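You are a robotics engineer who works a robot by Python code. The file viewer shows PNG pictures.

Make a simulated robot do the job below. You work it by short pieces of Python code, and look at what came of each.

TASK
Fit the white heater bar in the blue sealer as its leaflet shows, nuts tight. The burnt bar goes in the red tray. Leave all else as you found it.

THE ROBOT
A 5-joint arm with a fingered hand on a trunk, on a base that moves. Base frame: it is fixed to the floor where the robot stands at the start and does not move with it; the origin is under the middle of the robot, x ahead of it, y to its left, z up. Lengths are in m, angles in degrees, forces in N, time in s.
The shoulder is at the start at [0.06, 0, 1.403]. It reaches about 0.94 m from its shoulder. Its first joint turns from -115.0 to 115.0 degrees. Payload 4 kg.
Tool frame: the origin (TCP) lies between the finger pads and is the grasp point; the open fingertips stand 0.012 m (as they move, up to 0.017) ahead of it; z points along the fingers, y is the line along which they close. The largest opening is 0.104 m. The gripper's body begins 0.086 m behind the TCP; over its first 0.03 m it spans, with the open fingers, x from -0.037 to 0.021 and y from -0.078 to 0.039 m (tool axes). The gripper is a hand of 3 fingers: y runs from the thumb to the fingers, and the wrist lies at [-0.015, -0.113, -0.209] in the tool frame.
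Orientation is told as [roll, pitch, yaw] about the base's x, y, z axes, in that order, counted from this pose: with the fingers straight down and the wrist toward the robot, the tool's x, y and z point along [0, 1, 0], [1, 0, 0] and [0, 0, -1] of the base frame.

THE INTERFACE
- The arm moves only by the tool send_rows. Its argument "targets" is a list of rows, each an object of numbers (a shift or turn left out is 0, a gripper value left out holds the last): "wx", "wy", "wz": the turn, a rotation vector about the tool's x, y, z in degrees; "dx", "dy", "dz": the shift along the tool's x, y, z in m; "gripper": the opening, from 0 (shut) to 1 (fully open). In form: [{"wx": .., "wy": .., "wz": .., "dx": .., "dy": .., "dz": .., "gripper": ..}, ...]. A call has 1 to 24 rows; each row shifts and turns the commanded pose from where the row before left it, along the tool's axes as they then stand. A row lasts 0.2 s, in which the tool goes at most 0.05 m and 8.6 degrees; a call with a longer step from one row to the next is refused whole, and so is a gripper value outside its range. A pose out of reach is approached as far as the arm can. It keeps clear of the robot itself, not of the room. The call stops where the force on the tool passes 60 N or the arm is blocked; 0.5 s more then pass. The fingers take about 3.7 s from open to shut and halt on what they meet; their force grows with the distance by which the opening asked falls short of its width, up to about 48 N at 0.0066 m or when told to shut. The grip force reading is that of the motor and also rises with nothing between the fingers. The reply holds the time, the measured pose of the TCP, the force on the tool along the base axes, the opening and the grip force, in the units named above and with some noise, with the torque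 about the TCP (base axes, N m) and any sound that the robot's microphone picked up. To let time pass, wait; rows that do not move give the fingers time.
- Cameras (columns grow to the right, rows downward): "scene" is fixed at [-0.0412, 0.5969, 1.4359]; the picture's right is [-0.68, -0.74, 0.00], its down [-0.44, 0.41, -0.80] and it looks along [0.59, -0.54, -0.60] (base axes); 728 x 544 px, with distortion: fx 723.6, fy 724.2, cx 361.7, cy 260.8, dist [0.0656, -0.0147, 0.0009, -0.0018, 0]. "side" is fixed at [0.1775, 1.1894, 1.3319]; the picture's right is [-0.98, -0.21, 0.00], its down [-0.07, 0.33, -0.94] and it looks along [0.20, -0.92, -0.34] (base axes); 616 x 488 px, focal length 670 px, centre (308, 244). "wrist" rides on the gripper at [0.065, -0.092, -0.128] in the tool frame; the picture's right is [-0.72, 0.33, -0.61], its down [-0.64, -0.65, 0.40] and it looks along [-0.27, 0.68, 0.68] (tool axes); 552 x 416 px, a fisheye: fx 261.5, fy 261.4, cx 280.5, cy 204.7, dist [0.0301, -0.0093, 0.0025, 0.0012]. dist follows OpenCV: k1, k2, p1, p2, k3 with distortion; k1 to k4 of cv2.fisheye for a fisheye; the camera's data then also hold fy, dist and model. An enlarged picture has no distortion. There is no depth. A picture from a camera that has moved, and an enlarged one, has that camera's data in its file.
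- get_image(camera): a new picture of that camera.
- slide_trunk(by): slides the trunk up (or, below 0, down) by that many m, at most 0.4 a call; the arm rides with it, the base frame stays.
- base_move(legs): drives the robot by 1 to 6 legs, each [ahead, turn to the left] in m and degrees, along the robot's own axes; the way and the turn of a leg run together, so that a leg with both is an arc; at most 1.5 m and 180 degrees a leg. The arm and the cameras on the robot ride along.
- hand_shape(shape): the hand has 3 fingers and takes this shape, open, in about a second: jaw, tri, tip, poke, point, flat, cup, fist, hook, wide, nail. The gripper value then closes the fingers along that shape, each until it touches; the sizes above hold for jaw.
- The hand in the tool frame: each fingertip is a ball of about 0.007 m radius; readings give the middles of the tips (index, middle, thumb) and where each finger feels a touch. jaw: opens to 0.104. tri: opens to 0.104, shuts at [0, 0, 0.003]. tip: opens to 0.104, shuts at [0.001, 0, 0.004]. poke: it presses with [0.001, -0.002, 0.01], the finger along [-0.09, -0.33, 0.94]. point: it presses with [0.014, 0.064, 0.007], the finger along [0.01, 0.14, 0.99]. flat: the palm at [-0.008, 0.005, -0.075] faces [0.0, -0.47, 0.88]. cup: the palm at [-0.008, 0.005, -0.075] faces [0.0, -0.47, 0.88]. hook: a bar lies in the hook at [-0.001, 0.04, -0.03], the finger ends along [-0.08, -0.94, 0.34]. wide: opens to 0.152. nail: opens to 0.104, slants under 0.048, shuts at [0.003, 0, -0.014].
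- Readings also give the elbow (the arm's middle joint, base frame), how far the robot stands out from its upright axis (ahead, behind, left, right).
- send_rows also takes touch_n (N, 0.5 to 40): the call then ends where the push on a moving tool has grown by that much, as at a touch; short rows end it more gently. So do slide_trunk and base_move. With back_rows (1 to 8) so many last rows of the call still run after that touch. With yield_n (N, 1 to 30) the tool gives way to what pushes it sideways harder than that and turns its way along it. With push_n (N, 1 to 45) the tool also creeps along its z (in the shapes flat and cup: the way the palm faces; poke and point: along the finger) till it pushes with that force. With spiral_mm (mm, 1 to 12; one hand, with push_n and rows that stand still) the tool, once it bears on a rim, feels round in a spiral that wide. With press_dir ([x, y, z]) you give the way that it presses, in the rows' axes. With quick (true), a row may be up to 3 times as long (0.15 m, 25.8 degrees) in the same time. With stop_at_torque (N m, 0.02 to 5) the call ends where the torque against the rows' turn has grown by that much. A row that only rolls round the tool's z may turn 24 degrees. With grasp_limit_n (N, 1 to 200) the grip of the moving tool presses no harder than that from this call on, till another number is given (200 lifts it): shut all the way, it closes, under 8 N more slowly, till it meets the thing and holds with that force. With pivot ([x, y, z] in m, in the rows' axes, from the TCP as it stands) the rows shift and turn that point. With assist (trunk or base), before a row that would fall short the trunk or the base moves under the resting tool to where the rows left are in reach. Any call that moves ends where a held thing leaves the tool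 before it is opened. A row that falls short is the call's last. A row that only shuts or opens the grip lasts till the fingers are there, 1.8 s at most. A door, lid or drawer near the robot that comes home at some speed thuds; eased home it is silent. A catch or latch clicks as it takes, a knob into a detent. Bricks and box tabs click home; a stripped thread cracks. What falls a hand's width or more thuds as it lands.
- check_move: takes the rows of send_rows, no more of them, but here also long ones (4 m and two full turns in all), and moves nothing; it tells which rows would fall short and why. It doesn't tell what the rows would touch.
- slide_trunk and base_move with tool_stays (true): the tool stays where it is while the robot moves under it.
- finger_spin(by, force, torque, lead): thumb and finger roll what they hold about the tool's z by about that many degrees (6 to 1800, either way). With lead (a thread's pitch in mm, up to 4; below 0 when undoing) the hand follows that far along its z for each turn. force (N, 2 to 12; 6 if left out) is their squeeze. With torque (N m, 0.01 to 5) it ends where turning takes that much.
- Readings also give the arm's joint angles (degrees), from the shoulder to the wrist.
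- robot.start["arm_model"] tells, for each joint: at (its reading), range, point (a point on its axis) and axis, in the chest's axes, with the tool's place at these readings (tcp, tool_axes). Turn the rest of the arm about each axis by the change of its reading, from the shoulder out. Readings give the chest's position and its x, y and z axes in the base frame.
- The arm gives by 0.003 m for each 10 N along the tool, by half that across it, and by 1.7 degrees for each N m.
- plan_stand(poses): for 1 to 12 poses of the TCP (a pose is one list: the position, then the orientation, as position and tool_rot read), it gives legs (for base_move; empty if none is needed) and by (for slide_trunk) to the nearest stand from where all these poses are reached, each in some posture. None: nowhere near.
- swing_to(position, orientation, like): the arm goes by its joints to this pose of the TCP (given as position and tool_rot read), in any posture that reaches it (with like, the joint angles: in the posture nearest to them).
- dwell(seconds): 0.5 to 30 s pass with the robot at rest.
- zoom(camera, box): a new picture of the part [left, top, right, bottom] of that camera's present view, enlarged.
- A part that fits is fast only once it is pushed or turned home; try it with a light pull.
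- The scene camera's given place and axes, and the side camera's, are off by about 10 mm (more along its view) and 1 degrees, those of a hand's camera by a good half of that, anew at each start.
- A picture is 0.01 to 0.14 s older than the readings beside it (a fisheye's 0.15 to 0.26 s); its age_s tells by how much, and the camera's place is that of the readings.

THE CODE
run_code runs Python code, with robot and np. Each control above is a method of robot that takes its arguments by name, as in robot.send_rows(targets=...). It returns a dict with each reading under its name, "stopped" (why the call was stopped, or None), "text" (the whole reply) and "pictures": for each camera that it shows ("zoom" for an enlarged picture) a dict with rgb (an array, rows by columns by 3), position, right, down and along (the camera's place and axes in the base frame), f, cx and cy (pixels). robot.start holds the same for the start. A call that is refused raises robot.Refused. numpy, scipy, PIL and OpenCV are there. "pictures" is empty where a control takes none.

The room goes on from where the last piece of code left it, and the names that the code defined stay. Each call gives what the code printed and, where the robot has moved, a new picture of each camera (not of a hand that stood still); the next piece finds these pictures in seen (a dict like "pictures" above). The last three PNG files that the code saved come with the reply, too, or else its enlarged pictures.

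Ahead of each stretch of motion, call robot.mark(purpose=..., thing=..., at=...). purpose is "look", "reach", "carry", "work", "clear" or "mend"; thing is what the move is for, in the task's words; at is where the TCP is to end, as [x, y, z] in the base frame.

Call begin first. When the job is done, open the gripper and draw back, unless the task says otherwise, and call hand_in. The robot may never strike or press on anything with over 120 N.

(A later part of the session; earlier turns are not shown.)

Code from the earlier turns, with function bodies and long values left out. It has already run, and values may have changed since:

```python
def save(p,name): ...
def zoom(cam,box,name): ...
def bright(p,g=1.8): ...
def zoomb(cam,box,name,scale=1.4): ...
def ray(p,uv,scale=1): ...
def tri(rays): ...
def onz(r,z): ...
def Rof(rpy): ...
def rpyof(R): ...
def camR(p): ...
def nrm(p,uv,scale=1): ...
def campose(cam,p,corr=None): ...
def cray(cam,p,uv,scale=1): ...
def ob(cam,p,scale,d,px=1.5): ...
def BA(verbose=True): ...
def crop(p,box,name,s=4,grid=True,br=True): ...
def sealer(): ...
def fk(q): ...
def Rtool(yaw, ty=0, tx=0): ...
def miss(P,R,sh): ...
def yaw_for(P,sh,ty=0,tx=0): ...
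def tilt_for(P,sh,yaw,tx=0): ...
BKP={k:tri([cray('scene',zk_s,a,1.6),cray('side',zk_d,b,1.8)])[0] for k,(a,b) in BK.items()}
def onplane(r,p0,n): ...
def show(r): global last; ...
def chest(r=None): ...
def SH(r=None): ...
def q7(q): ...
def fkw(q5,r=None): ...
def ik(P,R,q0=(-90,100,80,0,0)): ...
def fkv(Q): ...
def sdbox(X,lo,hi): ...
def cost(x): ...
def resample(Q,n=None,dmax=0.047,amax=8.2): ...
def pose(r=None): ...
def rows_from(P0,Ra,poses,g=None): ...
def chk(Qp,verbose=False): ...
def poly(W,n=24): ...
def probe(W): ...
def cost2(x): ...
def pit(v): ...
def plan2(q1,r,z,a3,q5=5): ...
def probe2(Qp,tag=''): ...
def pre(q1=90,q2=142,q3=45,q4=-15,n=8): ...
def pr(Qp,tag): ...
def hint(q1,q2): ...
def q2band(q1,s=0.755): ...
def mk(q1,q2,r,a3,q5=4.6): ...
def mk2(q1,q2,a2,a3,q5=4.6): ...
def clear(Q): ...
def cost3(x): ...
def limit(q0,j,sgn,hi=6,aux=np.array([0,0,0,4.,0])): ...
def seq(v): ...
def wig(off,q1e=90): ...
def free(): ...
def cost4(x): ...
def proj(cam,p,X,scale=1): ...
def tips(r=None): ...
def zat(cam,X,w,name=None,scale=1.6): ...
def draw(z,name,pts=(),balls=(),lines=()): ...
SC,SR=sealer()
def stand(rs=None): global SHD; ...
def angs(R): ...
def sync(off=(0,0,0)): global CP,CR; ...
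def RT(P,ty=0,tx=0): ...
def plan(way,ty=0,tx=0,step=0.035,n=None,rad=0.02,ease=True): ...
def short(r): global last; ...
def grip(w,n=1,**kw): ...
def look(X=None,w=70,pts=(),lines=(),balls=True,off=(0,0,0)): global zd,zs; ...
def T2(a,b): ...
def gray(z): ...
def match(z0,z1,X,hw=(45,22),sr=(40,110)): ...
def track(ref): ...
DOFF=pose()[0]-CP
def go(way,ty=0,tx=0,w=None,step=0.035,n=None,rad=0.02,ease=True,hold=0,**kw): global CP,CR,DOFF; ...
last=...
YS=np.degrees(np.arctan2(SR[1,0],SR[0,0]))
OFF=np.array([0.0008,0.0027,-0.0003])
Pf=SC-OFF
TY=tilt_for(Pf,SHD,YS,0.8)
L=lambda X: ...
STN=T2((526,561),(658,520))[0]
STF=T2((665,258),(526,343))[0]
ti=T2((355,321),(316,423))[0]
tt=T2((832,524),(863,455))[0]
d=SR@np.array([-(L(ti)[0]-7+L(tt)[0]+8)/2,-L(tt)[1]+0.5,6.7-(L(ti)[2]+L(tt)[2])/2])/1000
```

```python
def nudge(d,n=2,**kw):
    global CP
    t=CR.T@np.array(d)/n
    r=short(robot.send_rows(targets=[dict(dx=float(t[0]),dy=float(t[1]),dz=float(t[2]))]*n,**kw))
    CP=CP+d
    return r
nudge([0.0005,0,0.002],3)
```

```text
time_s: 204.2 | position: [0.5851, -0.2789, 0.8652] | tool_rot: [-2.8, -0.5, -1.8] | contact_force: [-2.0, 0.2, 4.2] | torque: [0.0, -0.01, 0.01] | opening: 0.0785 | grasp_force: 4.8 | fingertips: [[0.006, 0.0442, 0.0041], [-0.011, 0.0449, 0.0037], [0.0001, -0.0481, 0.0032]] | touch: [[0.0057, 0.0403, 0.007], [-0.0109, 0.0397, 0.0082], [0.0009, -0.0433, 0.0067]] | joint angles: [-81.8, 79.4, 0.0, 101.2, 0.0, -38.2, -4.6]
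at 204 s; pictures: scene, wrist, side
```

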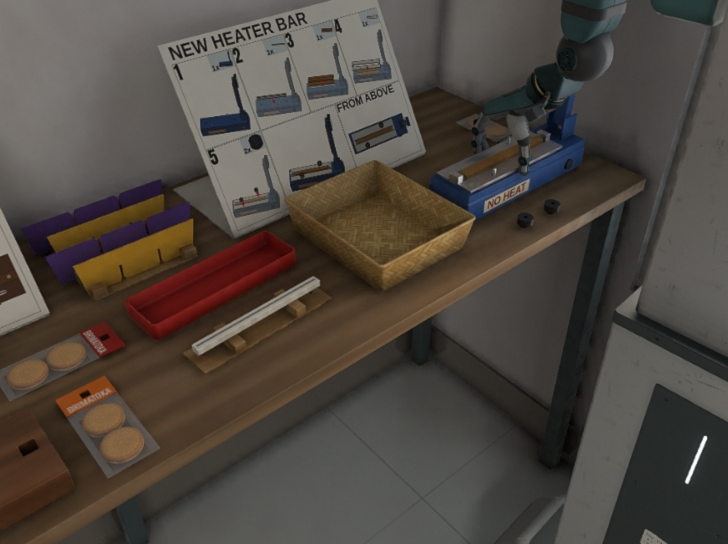

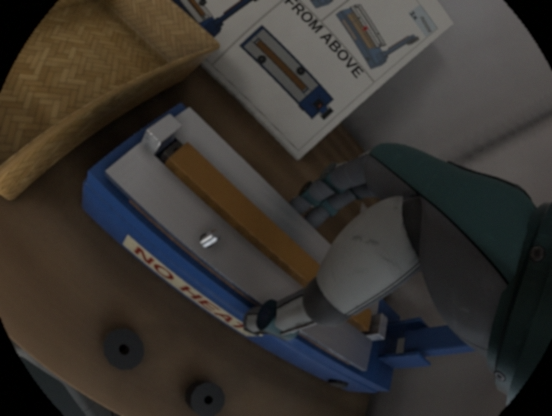

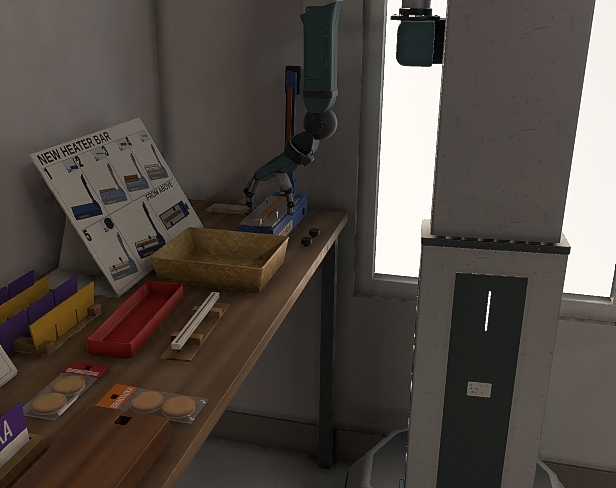

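```python
short(robot.send_rows(targets=[dict(gripper=0.083/0.104),dict(dz=-0.0018),dict(dz=-0.0018)]))
sync(-DOFF)
look(SC+[0,0,0.01],w=70,off=(0.0005,0.0015,-0.001))
```

```text
time_s: 206.1 | position: [0.5861, -0.2775, 0.8674] | tool_rot: [-2.8, -0.6, -1.7] | contact_force: [-0.2, 0.8, -0.6] | torque: [0.0, -0.05, 0.0] | opening: 0.0828 | grasp_force: 0.0 | fingertips: [[0.006, 0.0468, 0.0048], [-0.0117, 0.0472, 0.0043], [-0.0001, -0.0495, 0.0032]] | joint angles: [-81.8, 79.1, 0.0, 101.5, 0.0, -38.2, -4.6]
at 206 s; pictures: scene, wrist, side, z1.png, z2.png
```

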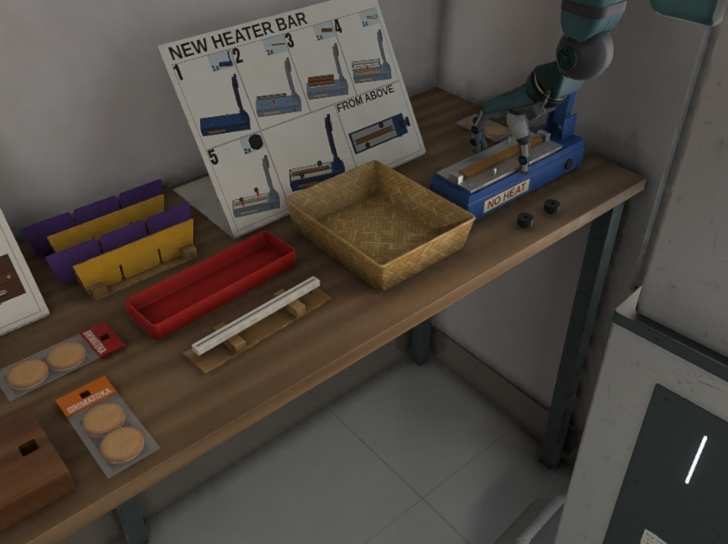

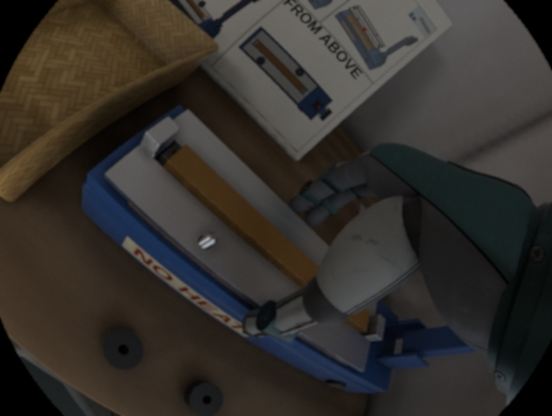

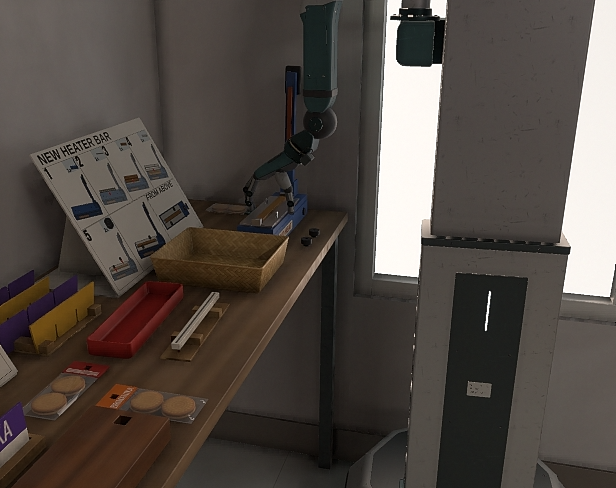

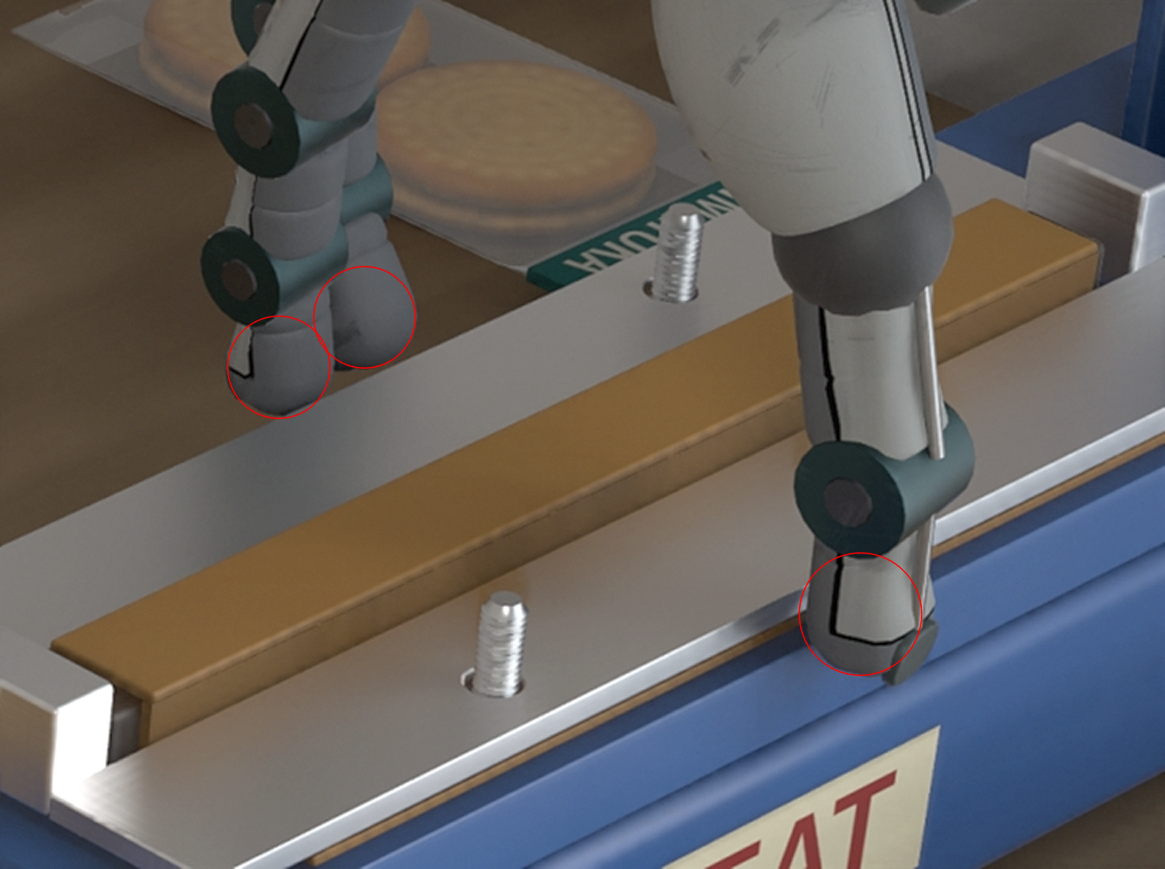

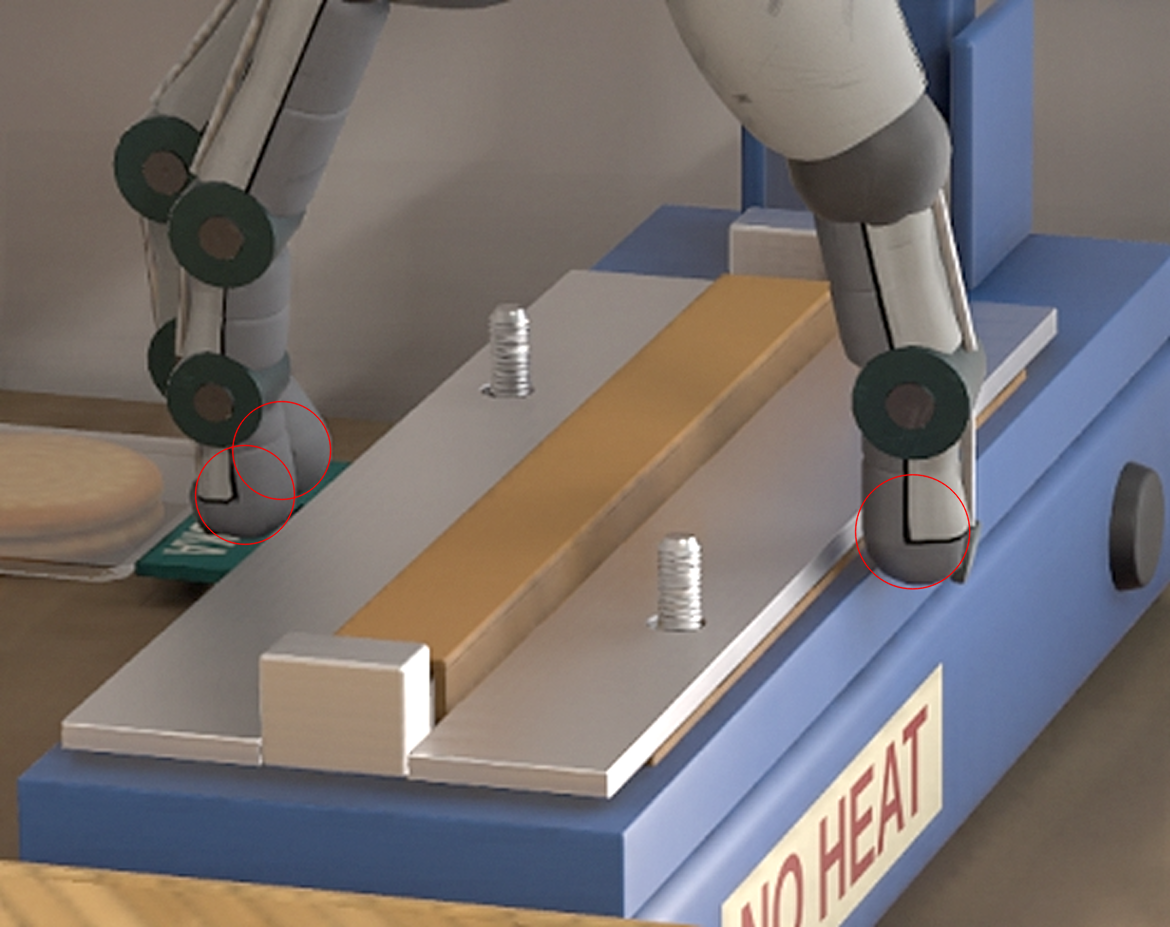

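```python
b=[L(T2(a,c)[0]) for a,c in [((281,363),(246,489)),((365,316),(282,449)),((866,612),(917,527))]]; print(b)
if max(x[2] for x in b)<7.2 and min(x[2] for x in b)>4.6:
    robot.mark(purpose='reach',thing='metal frame of the sealer',at=CP.tolist())
    grip(0.0,grasp_limit_n=12,push_n=9)
    look(SC+[0,0,0.01],w=70,balls=False)
```

```text
[array([49.1,  6.8,  5.3]), array([ 49.7, -10.7,   6.1]), array([-47.7,   0.3,   6.1])]
time_s: 207.3 | position: [0.5856, -0.2777, 0.8669] | tool_rot: [-2.8, -0.9, -1.8] | contact_force: [-2.1, 0.6, 10.2] | torque: [-0.02, 0.03, -0.02] | opening: 0.0749 | grasp_force: 5.1 | fingertips: [[0.0058, 0.0419, 0.004], [-0.0115, 0.0417, 0.0033], [0.0005, -0.0478, 0.0021]] | touch: [[0.0057, 0.0402, 0.0089], [-0.0111, 0.0397, 0.0086], [0.0002, -0.0445, 0.0071]] | joint angles: [-81.8, 79.4, 0.0, 101.2, 0.0, -38.3, -4.6]
at 207 s; pictures: scene, wrist, side, z1.png, z2.png
```

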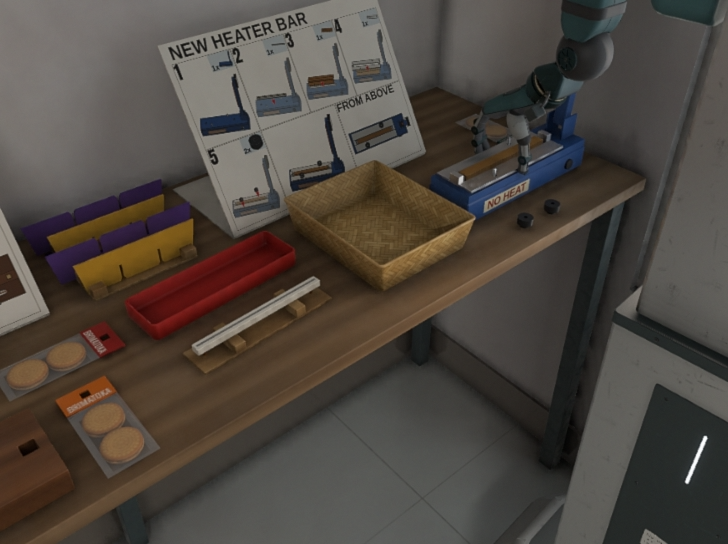

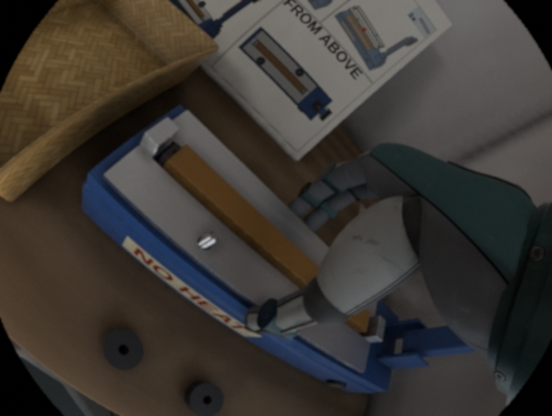

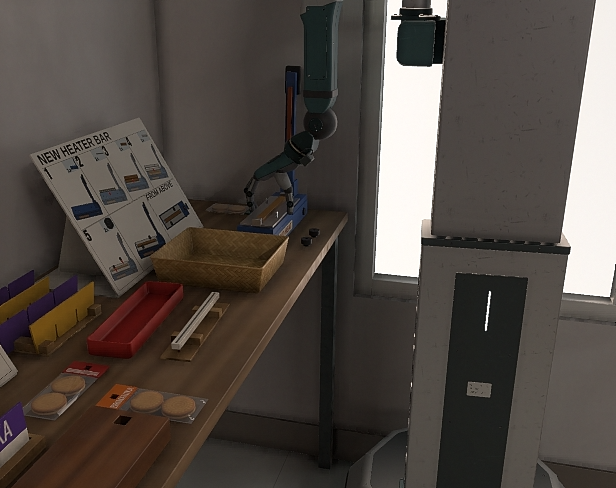

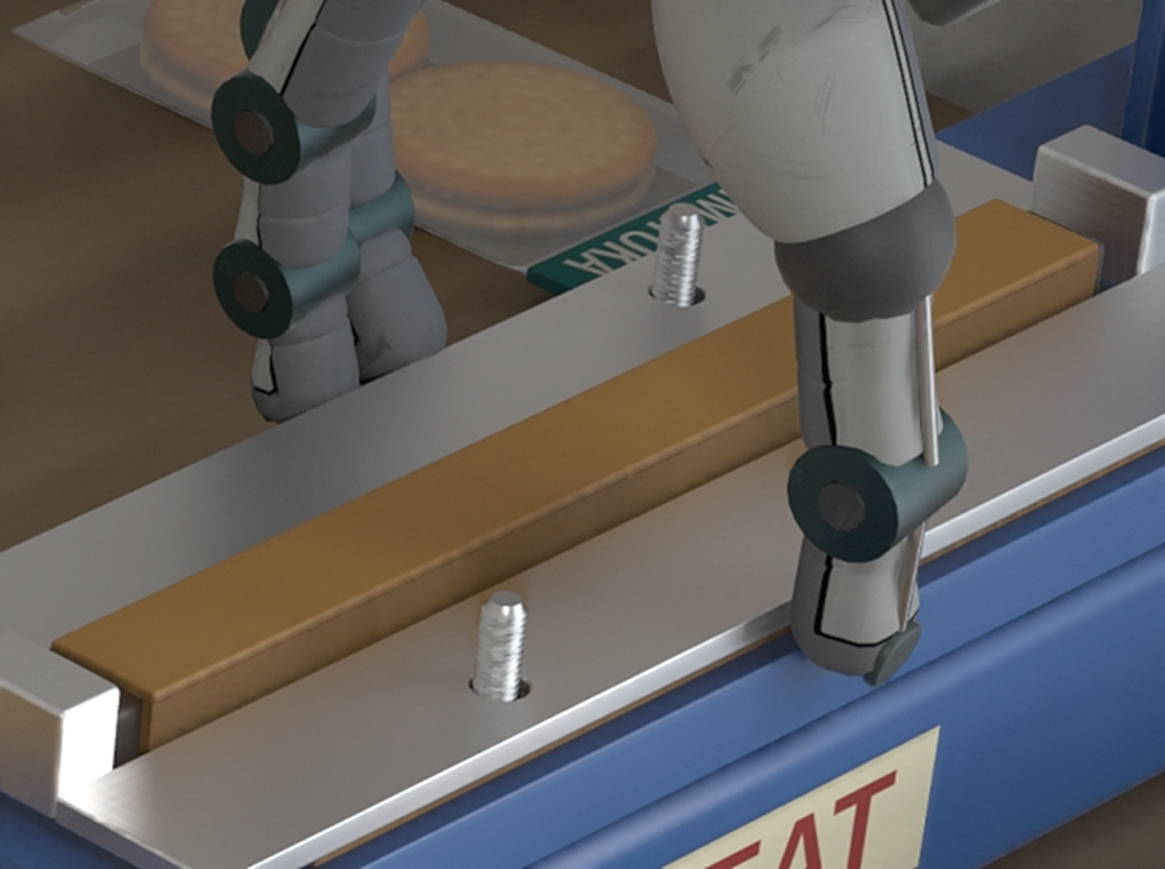

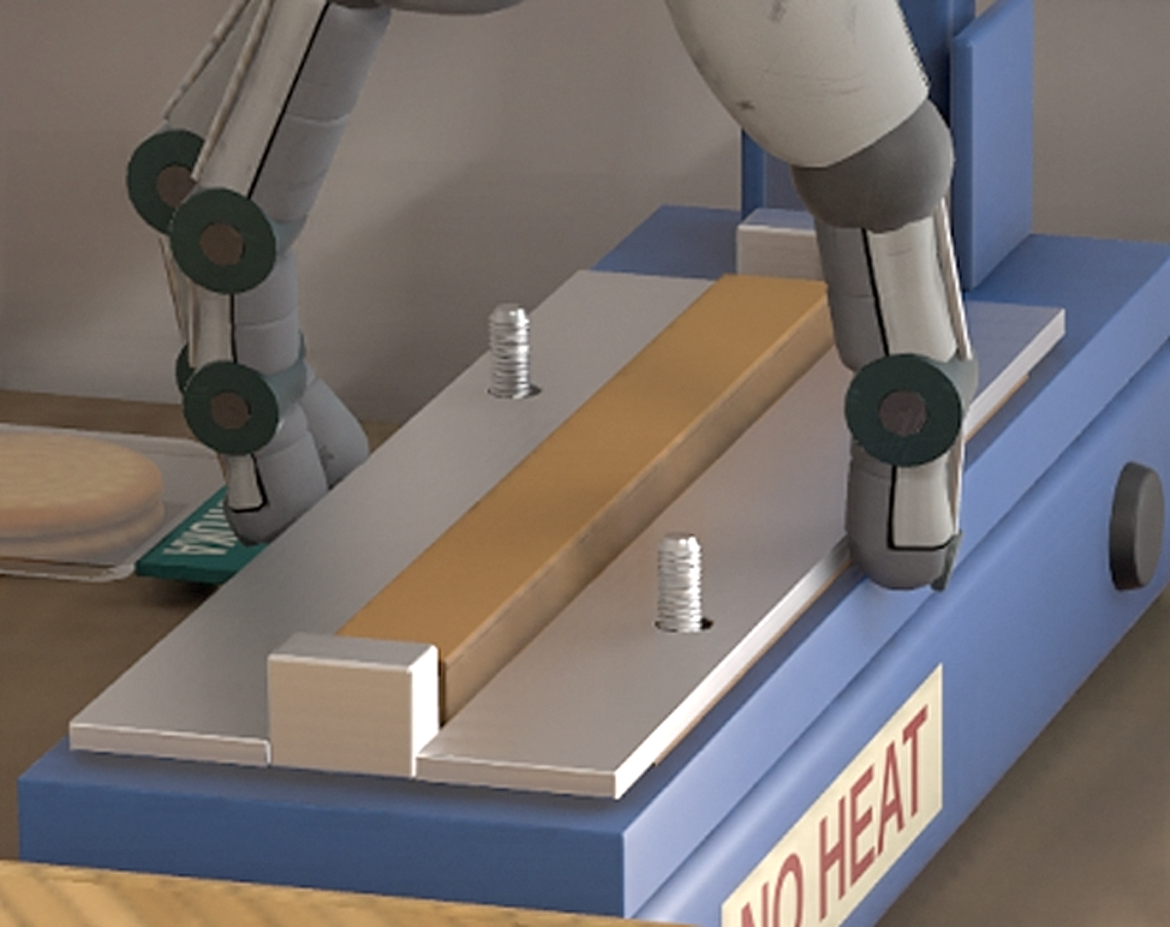

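```python
nudge([0.0003,0,0.004],4)
look(SC+[0,0,0.01],w=70,balls=False)
```

```text
time_s: 208.5 | position: [0.5851, -0.2773, 0.8679] | tool_rot: [-2.9, -0.6, -1.8] | contact_force: [0.0, -0.6, 1.0] | torque: [0.0, 0.01, 0.04] | opening: 0.0692 | grasp_force: 12.0 | fingertips: [[0.0058, 0.0408, 0.0041], [-0.0108, 0.0406, 0.0042], [-0.0002, -0.045, 0.0038]] | touch: [[0.0057, 0.0362, 0.0035], [-0.011, 0.0373, 0.0063], [0.0003, -0.0403, 0.0039]] | joint angles: [-81.8, 79.0, 0.0, 101.5, 0.0, -38.2, -4.6]
at 208 s; pictures: scene, wrist, side, z1.png, z2.png
```

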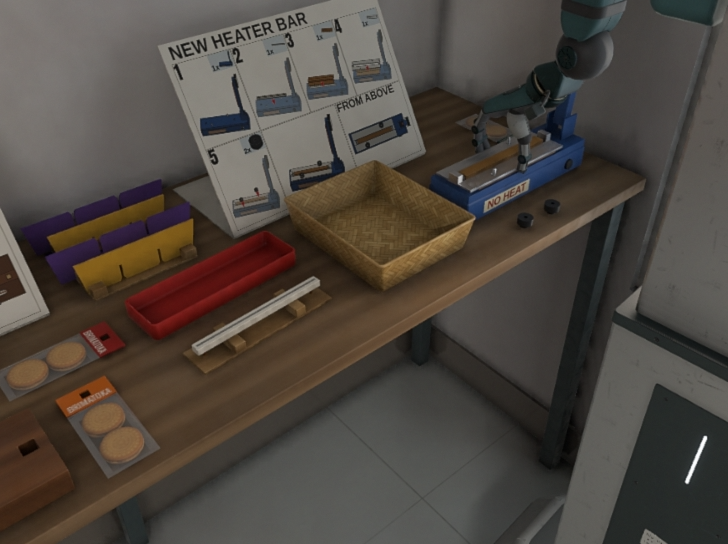

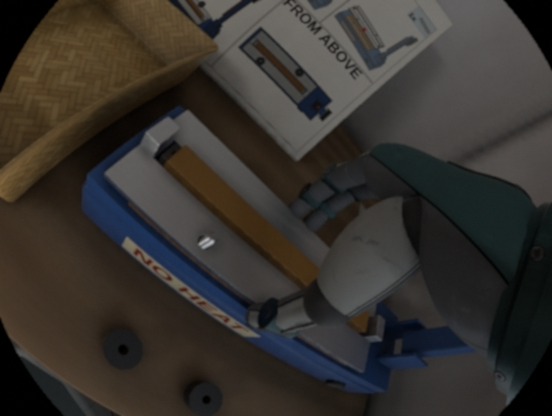

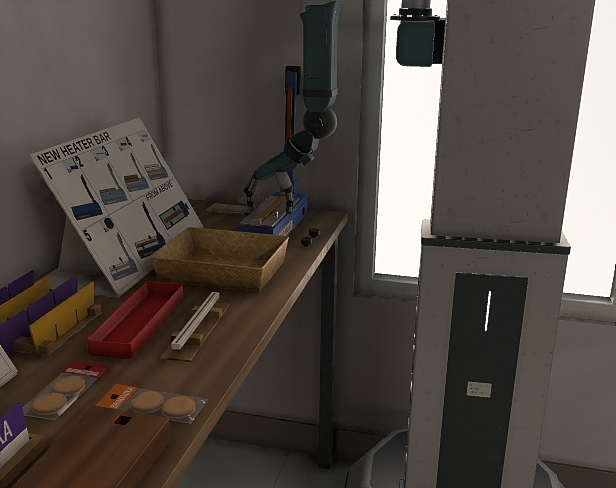

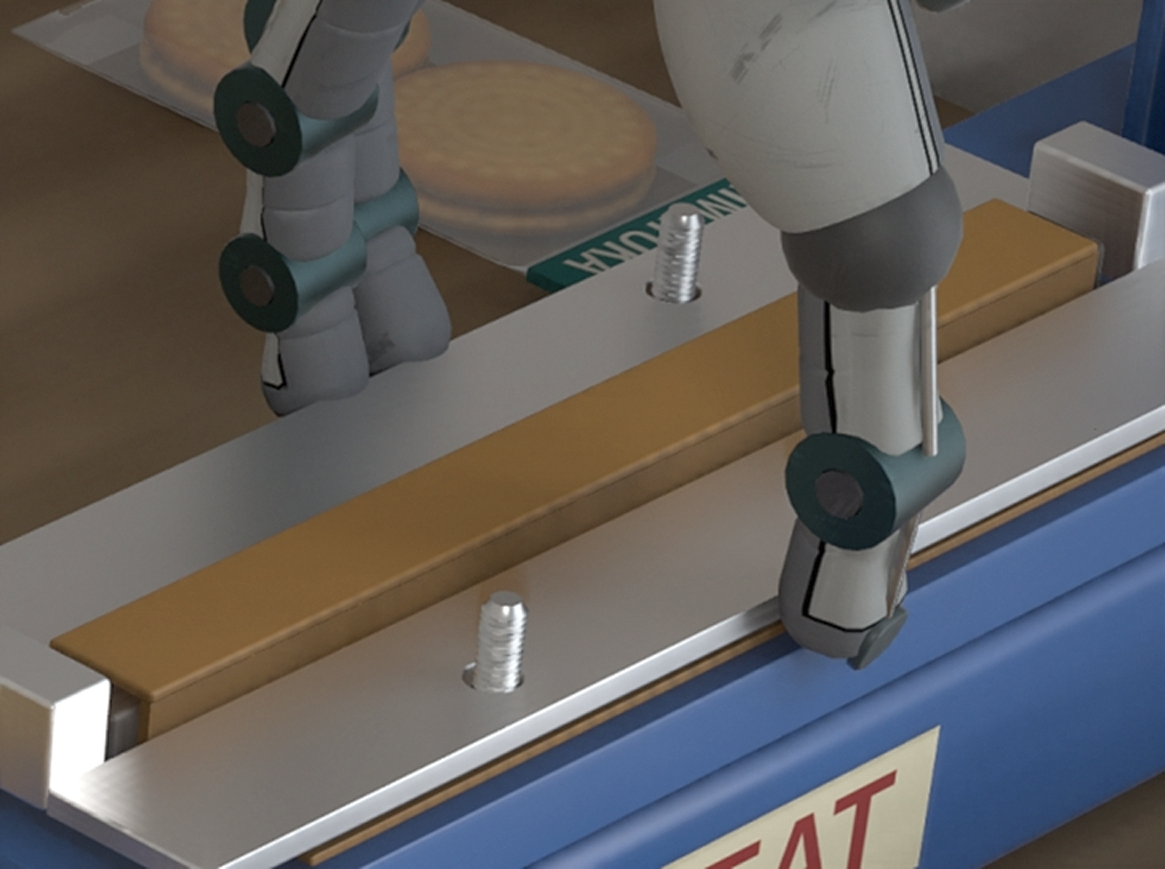

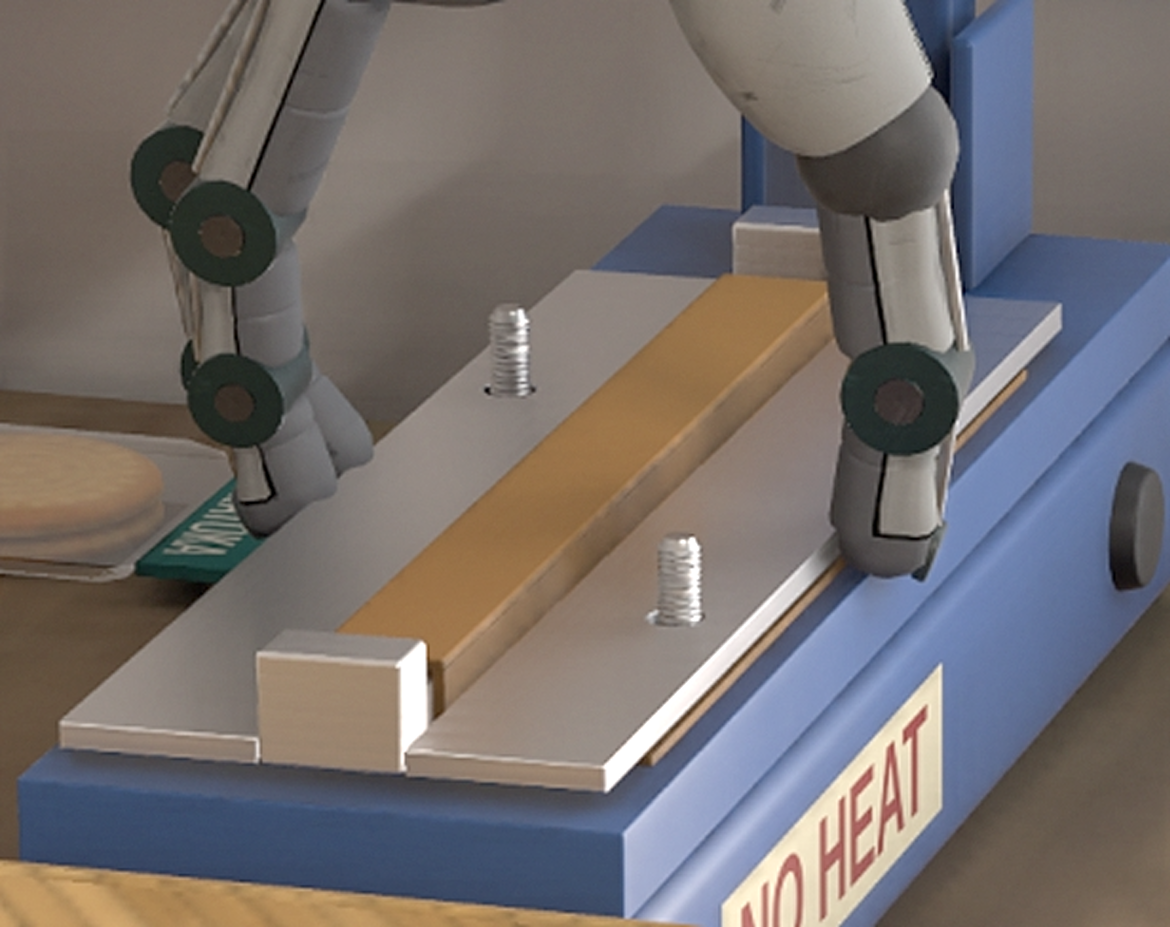

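```python
sync(-DOFF); GFR=(CP.copy(),CR.copy(),last['joint angles'])
BC=np.mean(list(BKP.values()),0)
robot.mark(purpose='carry',thing='metal frame of the sealer',at=(BC+[0,0,0.01]).tolist())
go([CP+[0,0,0.021]],ty=2.85,tx=0.65,n=5,touch_n=8,hold=0)
look(SC+[0,0,0.02],w=110,balls=False)
```

```text
time_s: 209.7 | position: [0.5861, -0.2778, 0.8855] | tool_rot: [-2.9, -0.6, -1.8] | contact_force: [-0.4, 0.7, 0.6] | torque: [0.0, -0.01, -0.02] | opening: 0.0364 | grasp_force: 0.1 | fingertips: [[0.0061, 0.023, 0.0031], [-0.0118, 0.0255, 0.0034], [0.0, -0.0217, 0.0017]] | joint angles: [-81.9, 76.1, 0.0, 104.0, 0.0, -37.8, -4.5] | stopped in row 5: the held thing left the tool; the commanded pose is now the measured one
  (synced) stopped in row 5: the held thing left the tool; the commanded pose is now the measured one [ 0.5863 -0.2816  0.8857]
at 210 s; pictures: scene, wrist, side, z1.png, z2.png
```

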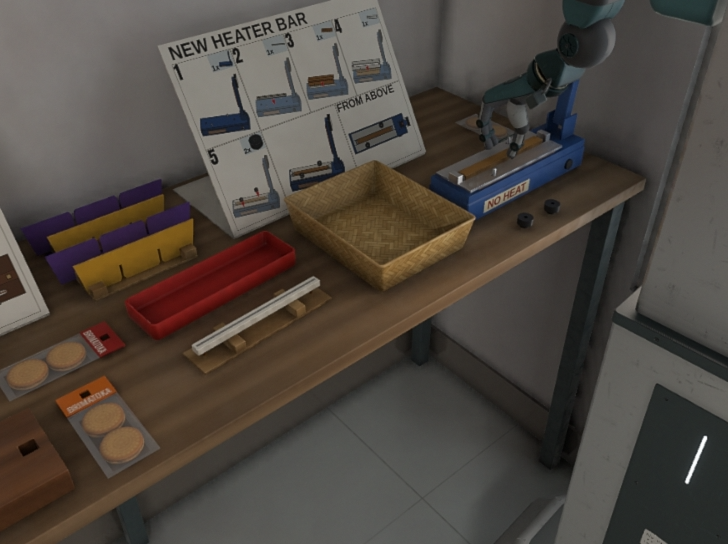

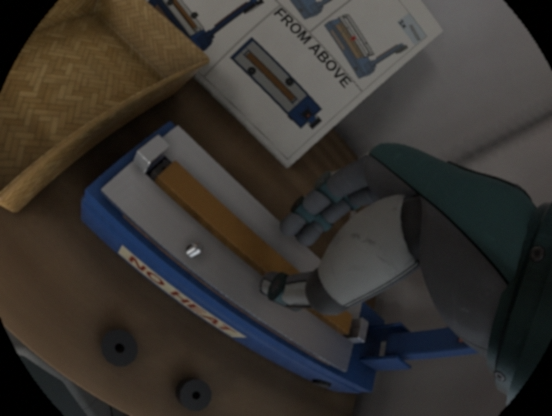

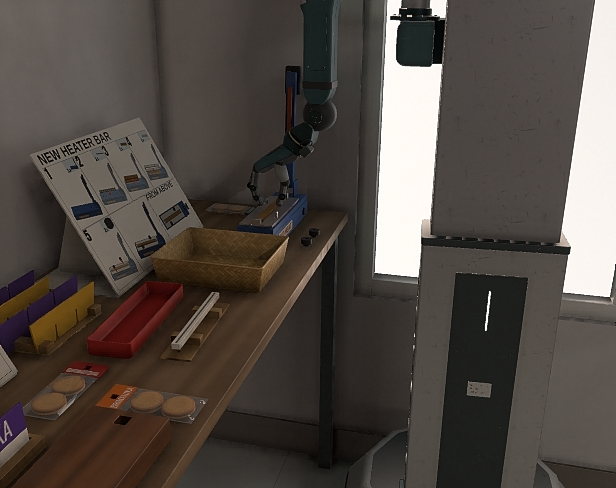

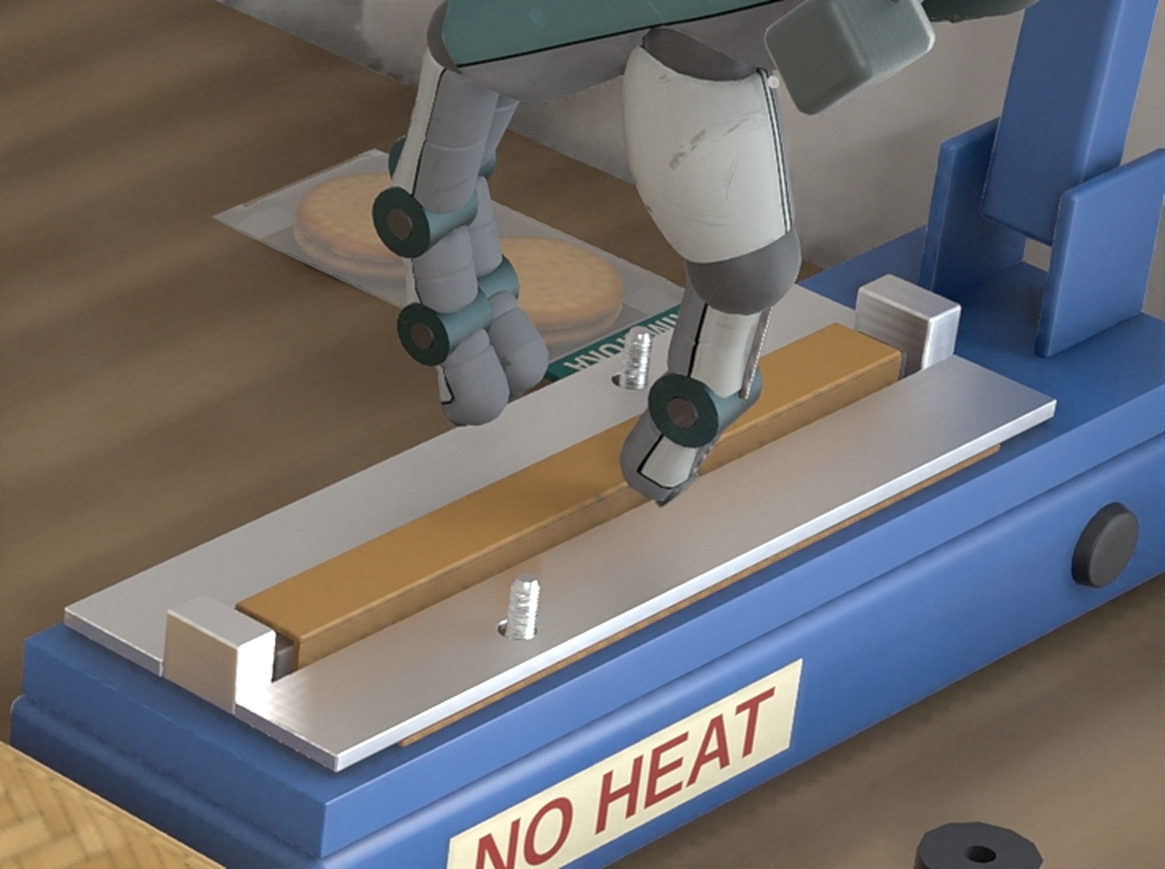

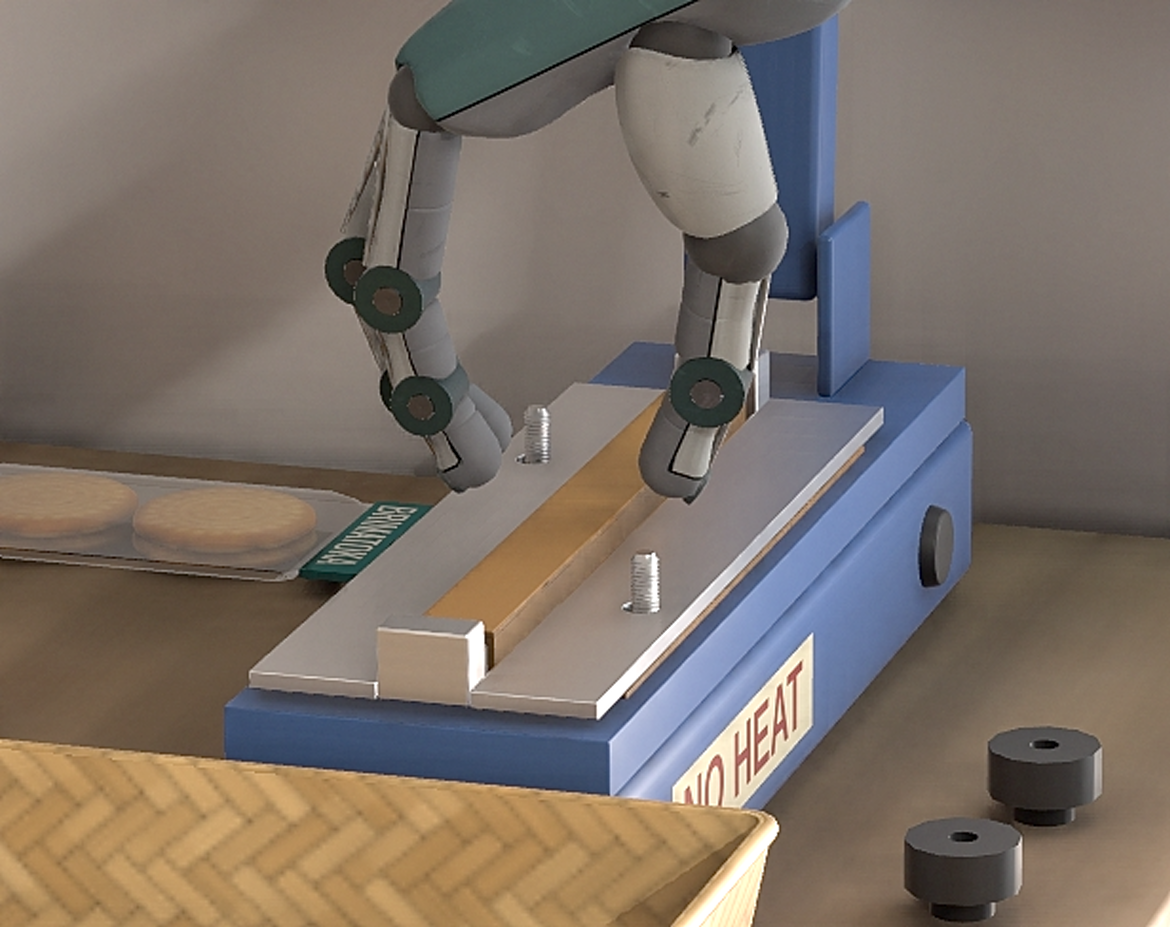

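```python
robot.mark(purpose='mend',thing='brown cover with the metal frame on it',at=(SC+[0,0,0.006]).tolist())
go([CP+[-0.002,-0.001,0.006]],ty=2.85,tx=0,n=2,w=0.06)
short(robot.hand_shape(shape='nail'))
go([CP-[0,0,0.004]],ty=2.85,tx=0,n=13,w=0.028)
look(SC+[0,0,0.03],w=70,off=(0.0005,0.0015,-0.001))
```

```text
time_s: 210.9 | position: [0.5841, -0.2802, 0.8909] | tool_rot: [-2.7, -0.2, -2.0] | contact_force: [0.7, 0.4, 0.0] | torque: [-0.04, 0.0, 0.01] | opening: 0.0591 | grasp_force: 0.1 | fingertips: [[0.006, 0.0363, 0.0048], [-0.0113, 0.037, 0.0043], [0.0, -0.0376, 0.0035]] | joint angles: [-81.7, 75.1, 0.0, 105.0, 0.0, -37.3, -4.5]
  read-cmd [-0.2  2.4 -0.8] [ 0.13 -0.15  0.2 ]
time_s: 211.8 | position: [0.5842, -0.2801, 0.8908] | tool_rot: [-2.7, -0.2, -2.0] | contact_force: [0.3, 0.1, -0.7] | torque: [0.0, 0.02, 0.0] | opening: 0.0917 | grasp_force: 0.1 | fingertips: [[0.0007, 0.0579, 0.0016], [-0.0088, -0.0035, -0.0423], [0.0003, -0.0588, 0.0023]] | joint angles: [-81.7, 75.1, 0.0, 104.9, 0.0, -37.3, -4.5]
time_s: 215.9 | position: [0.5844, -0.2805, 0.8862] | tool_rot: [-2.8, -0.3, -2.1] | contact_force: [-0.1, -0.2, 0.5] | torque: [0.04, 0.02, 0.02] | opening: 0.0285 | grasp_force: 0.1 | fingertips: [[0.002, 0.0201, -0.0138], [-0.0089, -0.0043, -0.0467], [0.0017, -0.0218, -0.0156]] | joint angles: [-81.6, 75.7, 0.0, 104.4, 0.0, -37.4, -4.6]
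  read-cmd [ 0.1  2.1 -1.5] [ 0.02 -0.05  0.3 ]
at 216 s; pictures: scene, wrist, side, z1.png, z2.png
```

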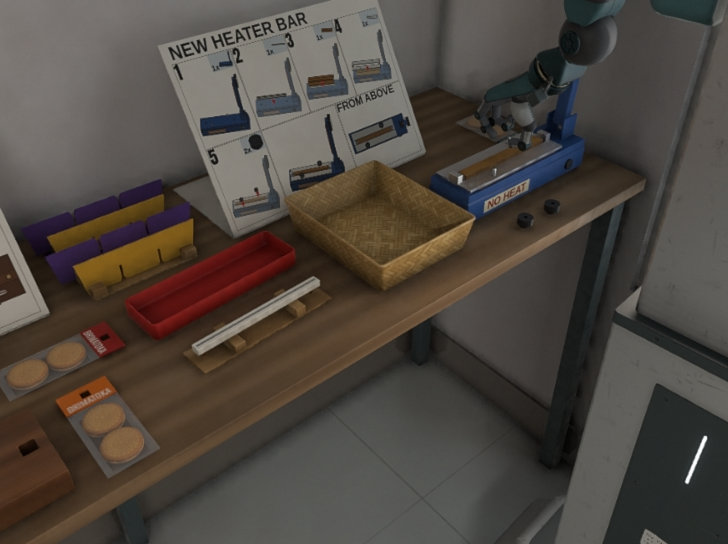

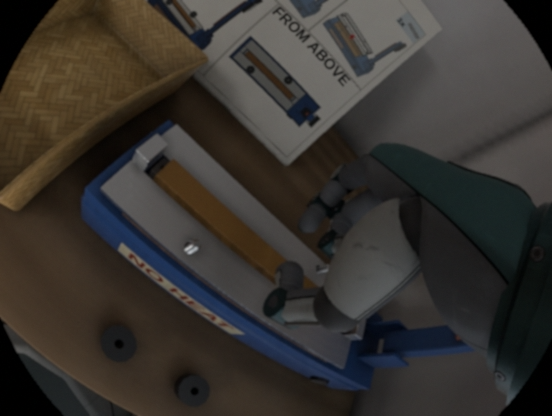

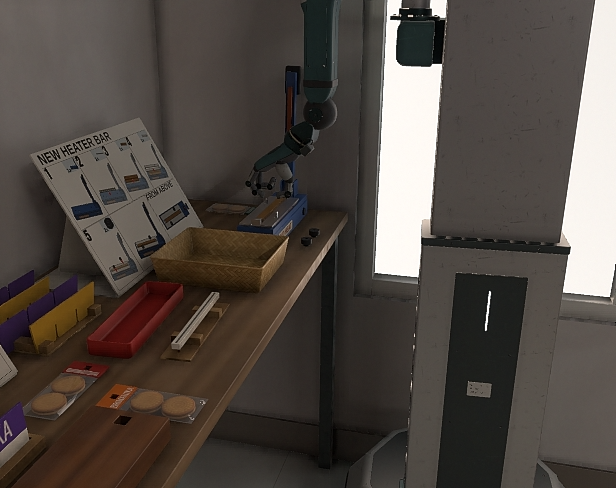

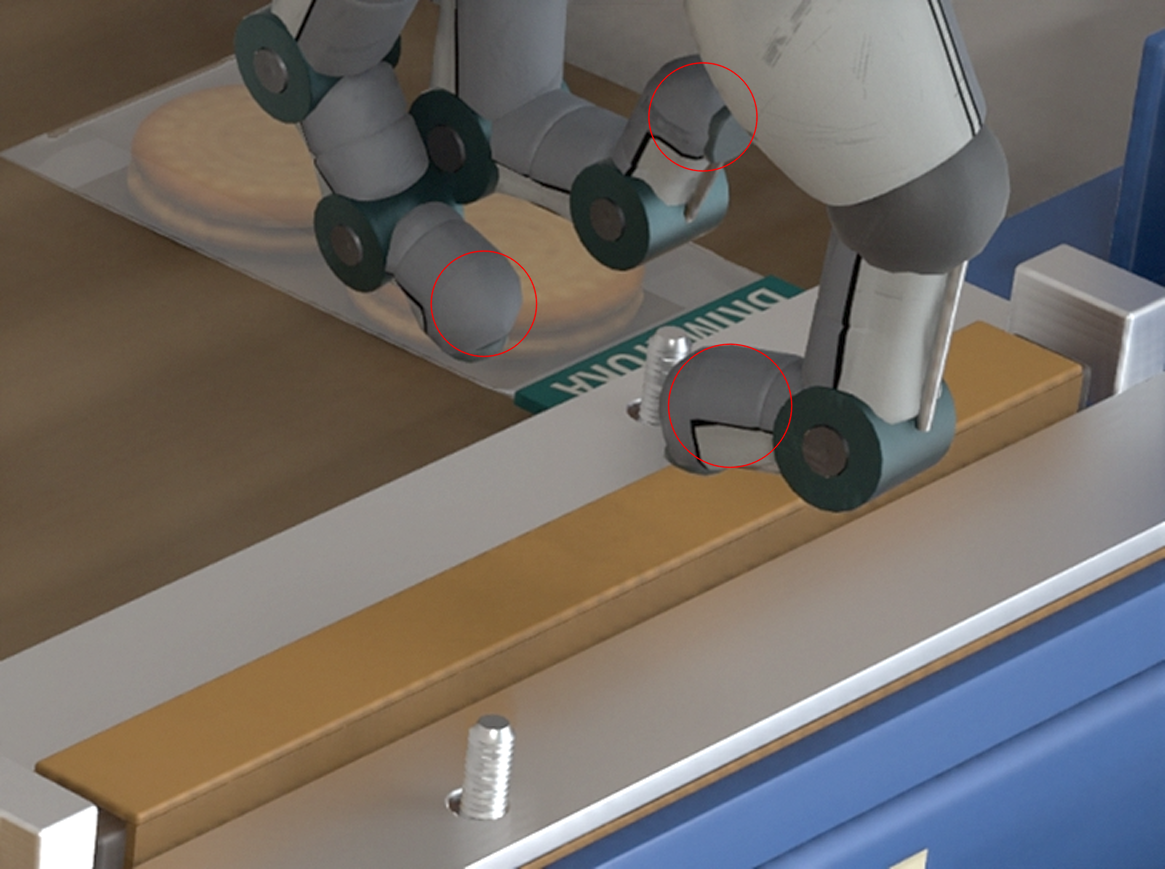

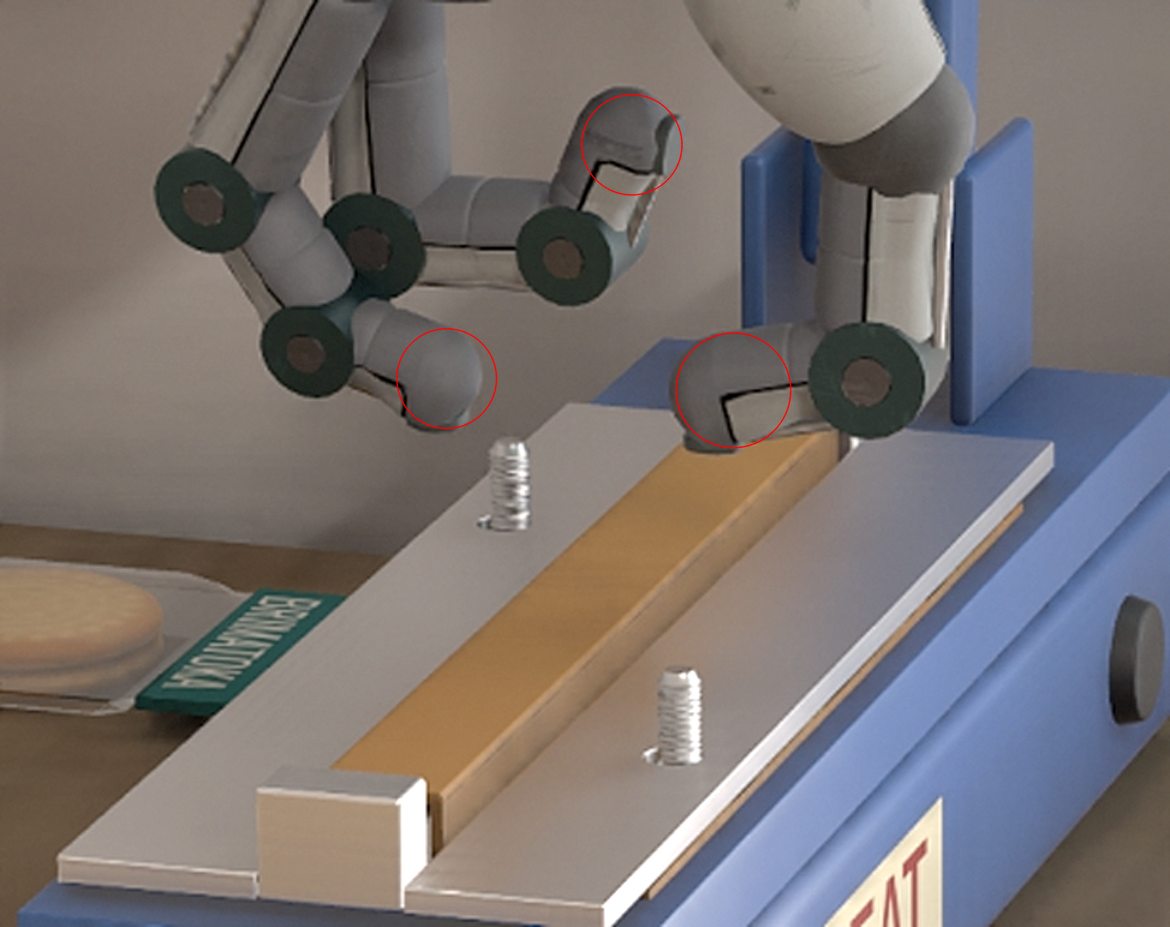

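```python
ti=L(T2((468,304),(433,378))[0]); tt=L(T2((721,408),(728,390))[0]); print(ti,tt)
d=SR@np.array([-0.4-(ti[0]-7+tt[0]+8)/2,0.6-(ti[1]+tt[1])/2,5.2+1.5-min(ti[2]-8,tt[2]-9)])/1000; print(d)
TY=tilt_for(CP+d,SHD,YS,0); print(TY)
robot.mark(purpose='reach',thing='brown cover with the metal frame on it',at=(CP+d).tolist())
go([CP+d],ty=TY,tx=0.5,n=5)
go([CP-[0,0,0.003]],ty=TY,tx=0.5,n=3,touch_n=2.5,ease=False)
look(SC+[0,0,0.01],w=50,balls=False)
```

```text
[22.1  2.4 42.1] [-20.9   2.1  43.7]
[-0.0016 -0.0016 -0.0274]
3.0871918739233797
time_s: 217.4 | position: [0.5825, -0.2812, 0.8592] | tool_rot: [-2.8, -0.3, -2.1] | contact_force: [0.0, 0.5, -0.7] | torque: [-0.01, 0.0, 0.01] | opening: 0.0285 | grasp_force: 0.1 | fingertips: [[0.002, 0.0201, -0.0138], [-0.0089, -0.0043, -0.0467], [0.0017, -0.0218, -0.0156]] | joint angles: [-81.5, 80.3, 0.0, 100.6, 0.0, -38.1, -4.7]
  read-cmd [-0.3  3.  -1.1] [-0.04 -0.29 -0.2 ]
time_s: 218.4 | position: [0.5835, -0.2802, 0.857] | tool_rot: [-2.8, -0.3, -2.1] | contact_force: [0.0, -0.8, 1.9] | torque: [0.0, -0.01, -0.01] | opening: 0.0285 | grasp_force: 0.1 | fingertips: [[0.002, 0.0201, -0.0138], [-0.0089, -0.0043, -0.0467], [0.0017, -0.0218, -0.0156]] | touch: [[0.0053, 0.0169, -0.0067], -, -] | joint angles: [-81.5, 80.7, 0.0, 100.1, 0.0, -38.1, -4.6]
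  read-cmd [ 0.7  4.  -0.3] [-0.04 -0.29 -0.2 ]
at 218 s; pictures: scene, wrist, side, z1.png, z2.png
```

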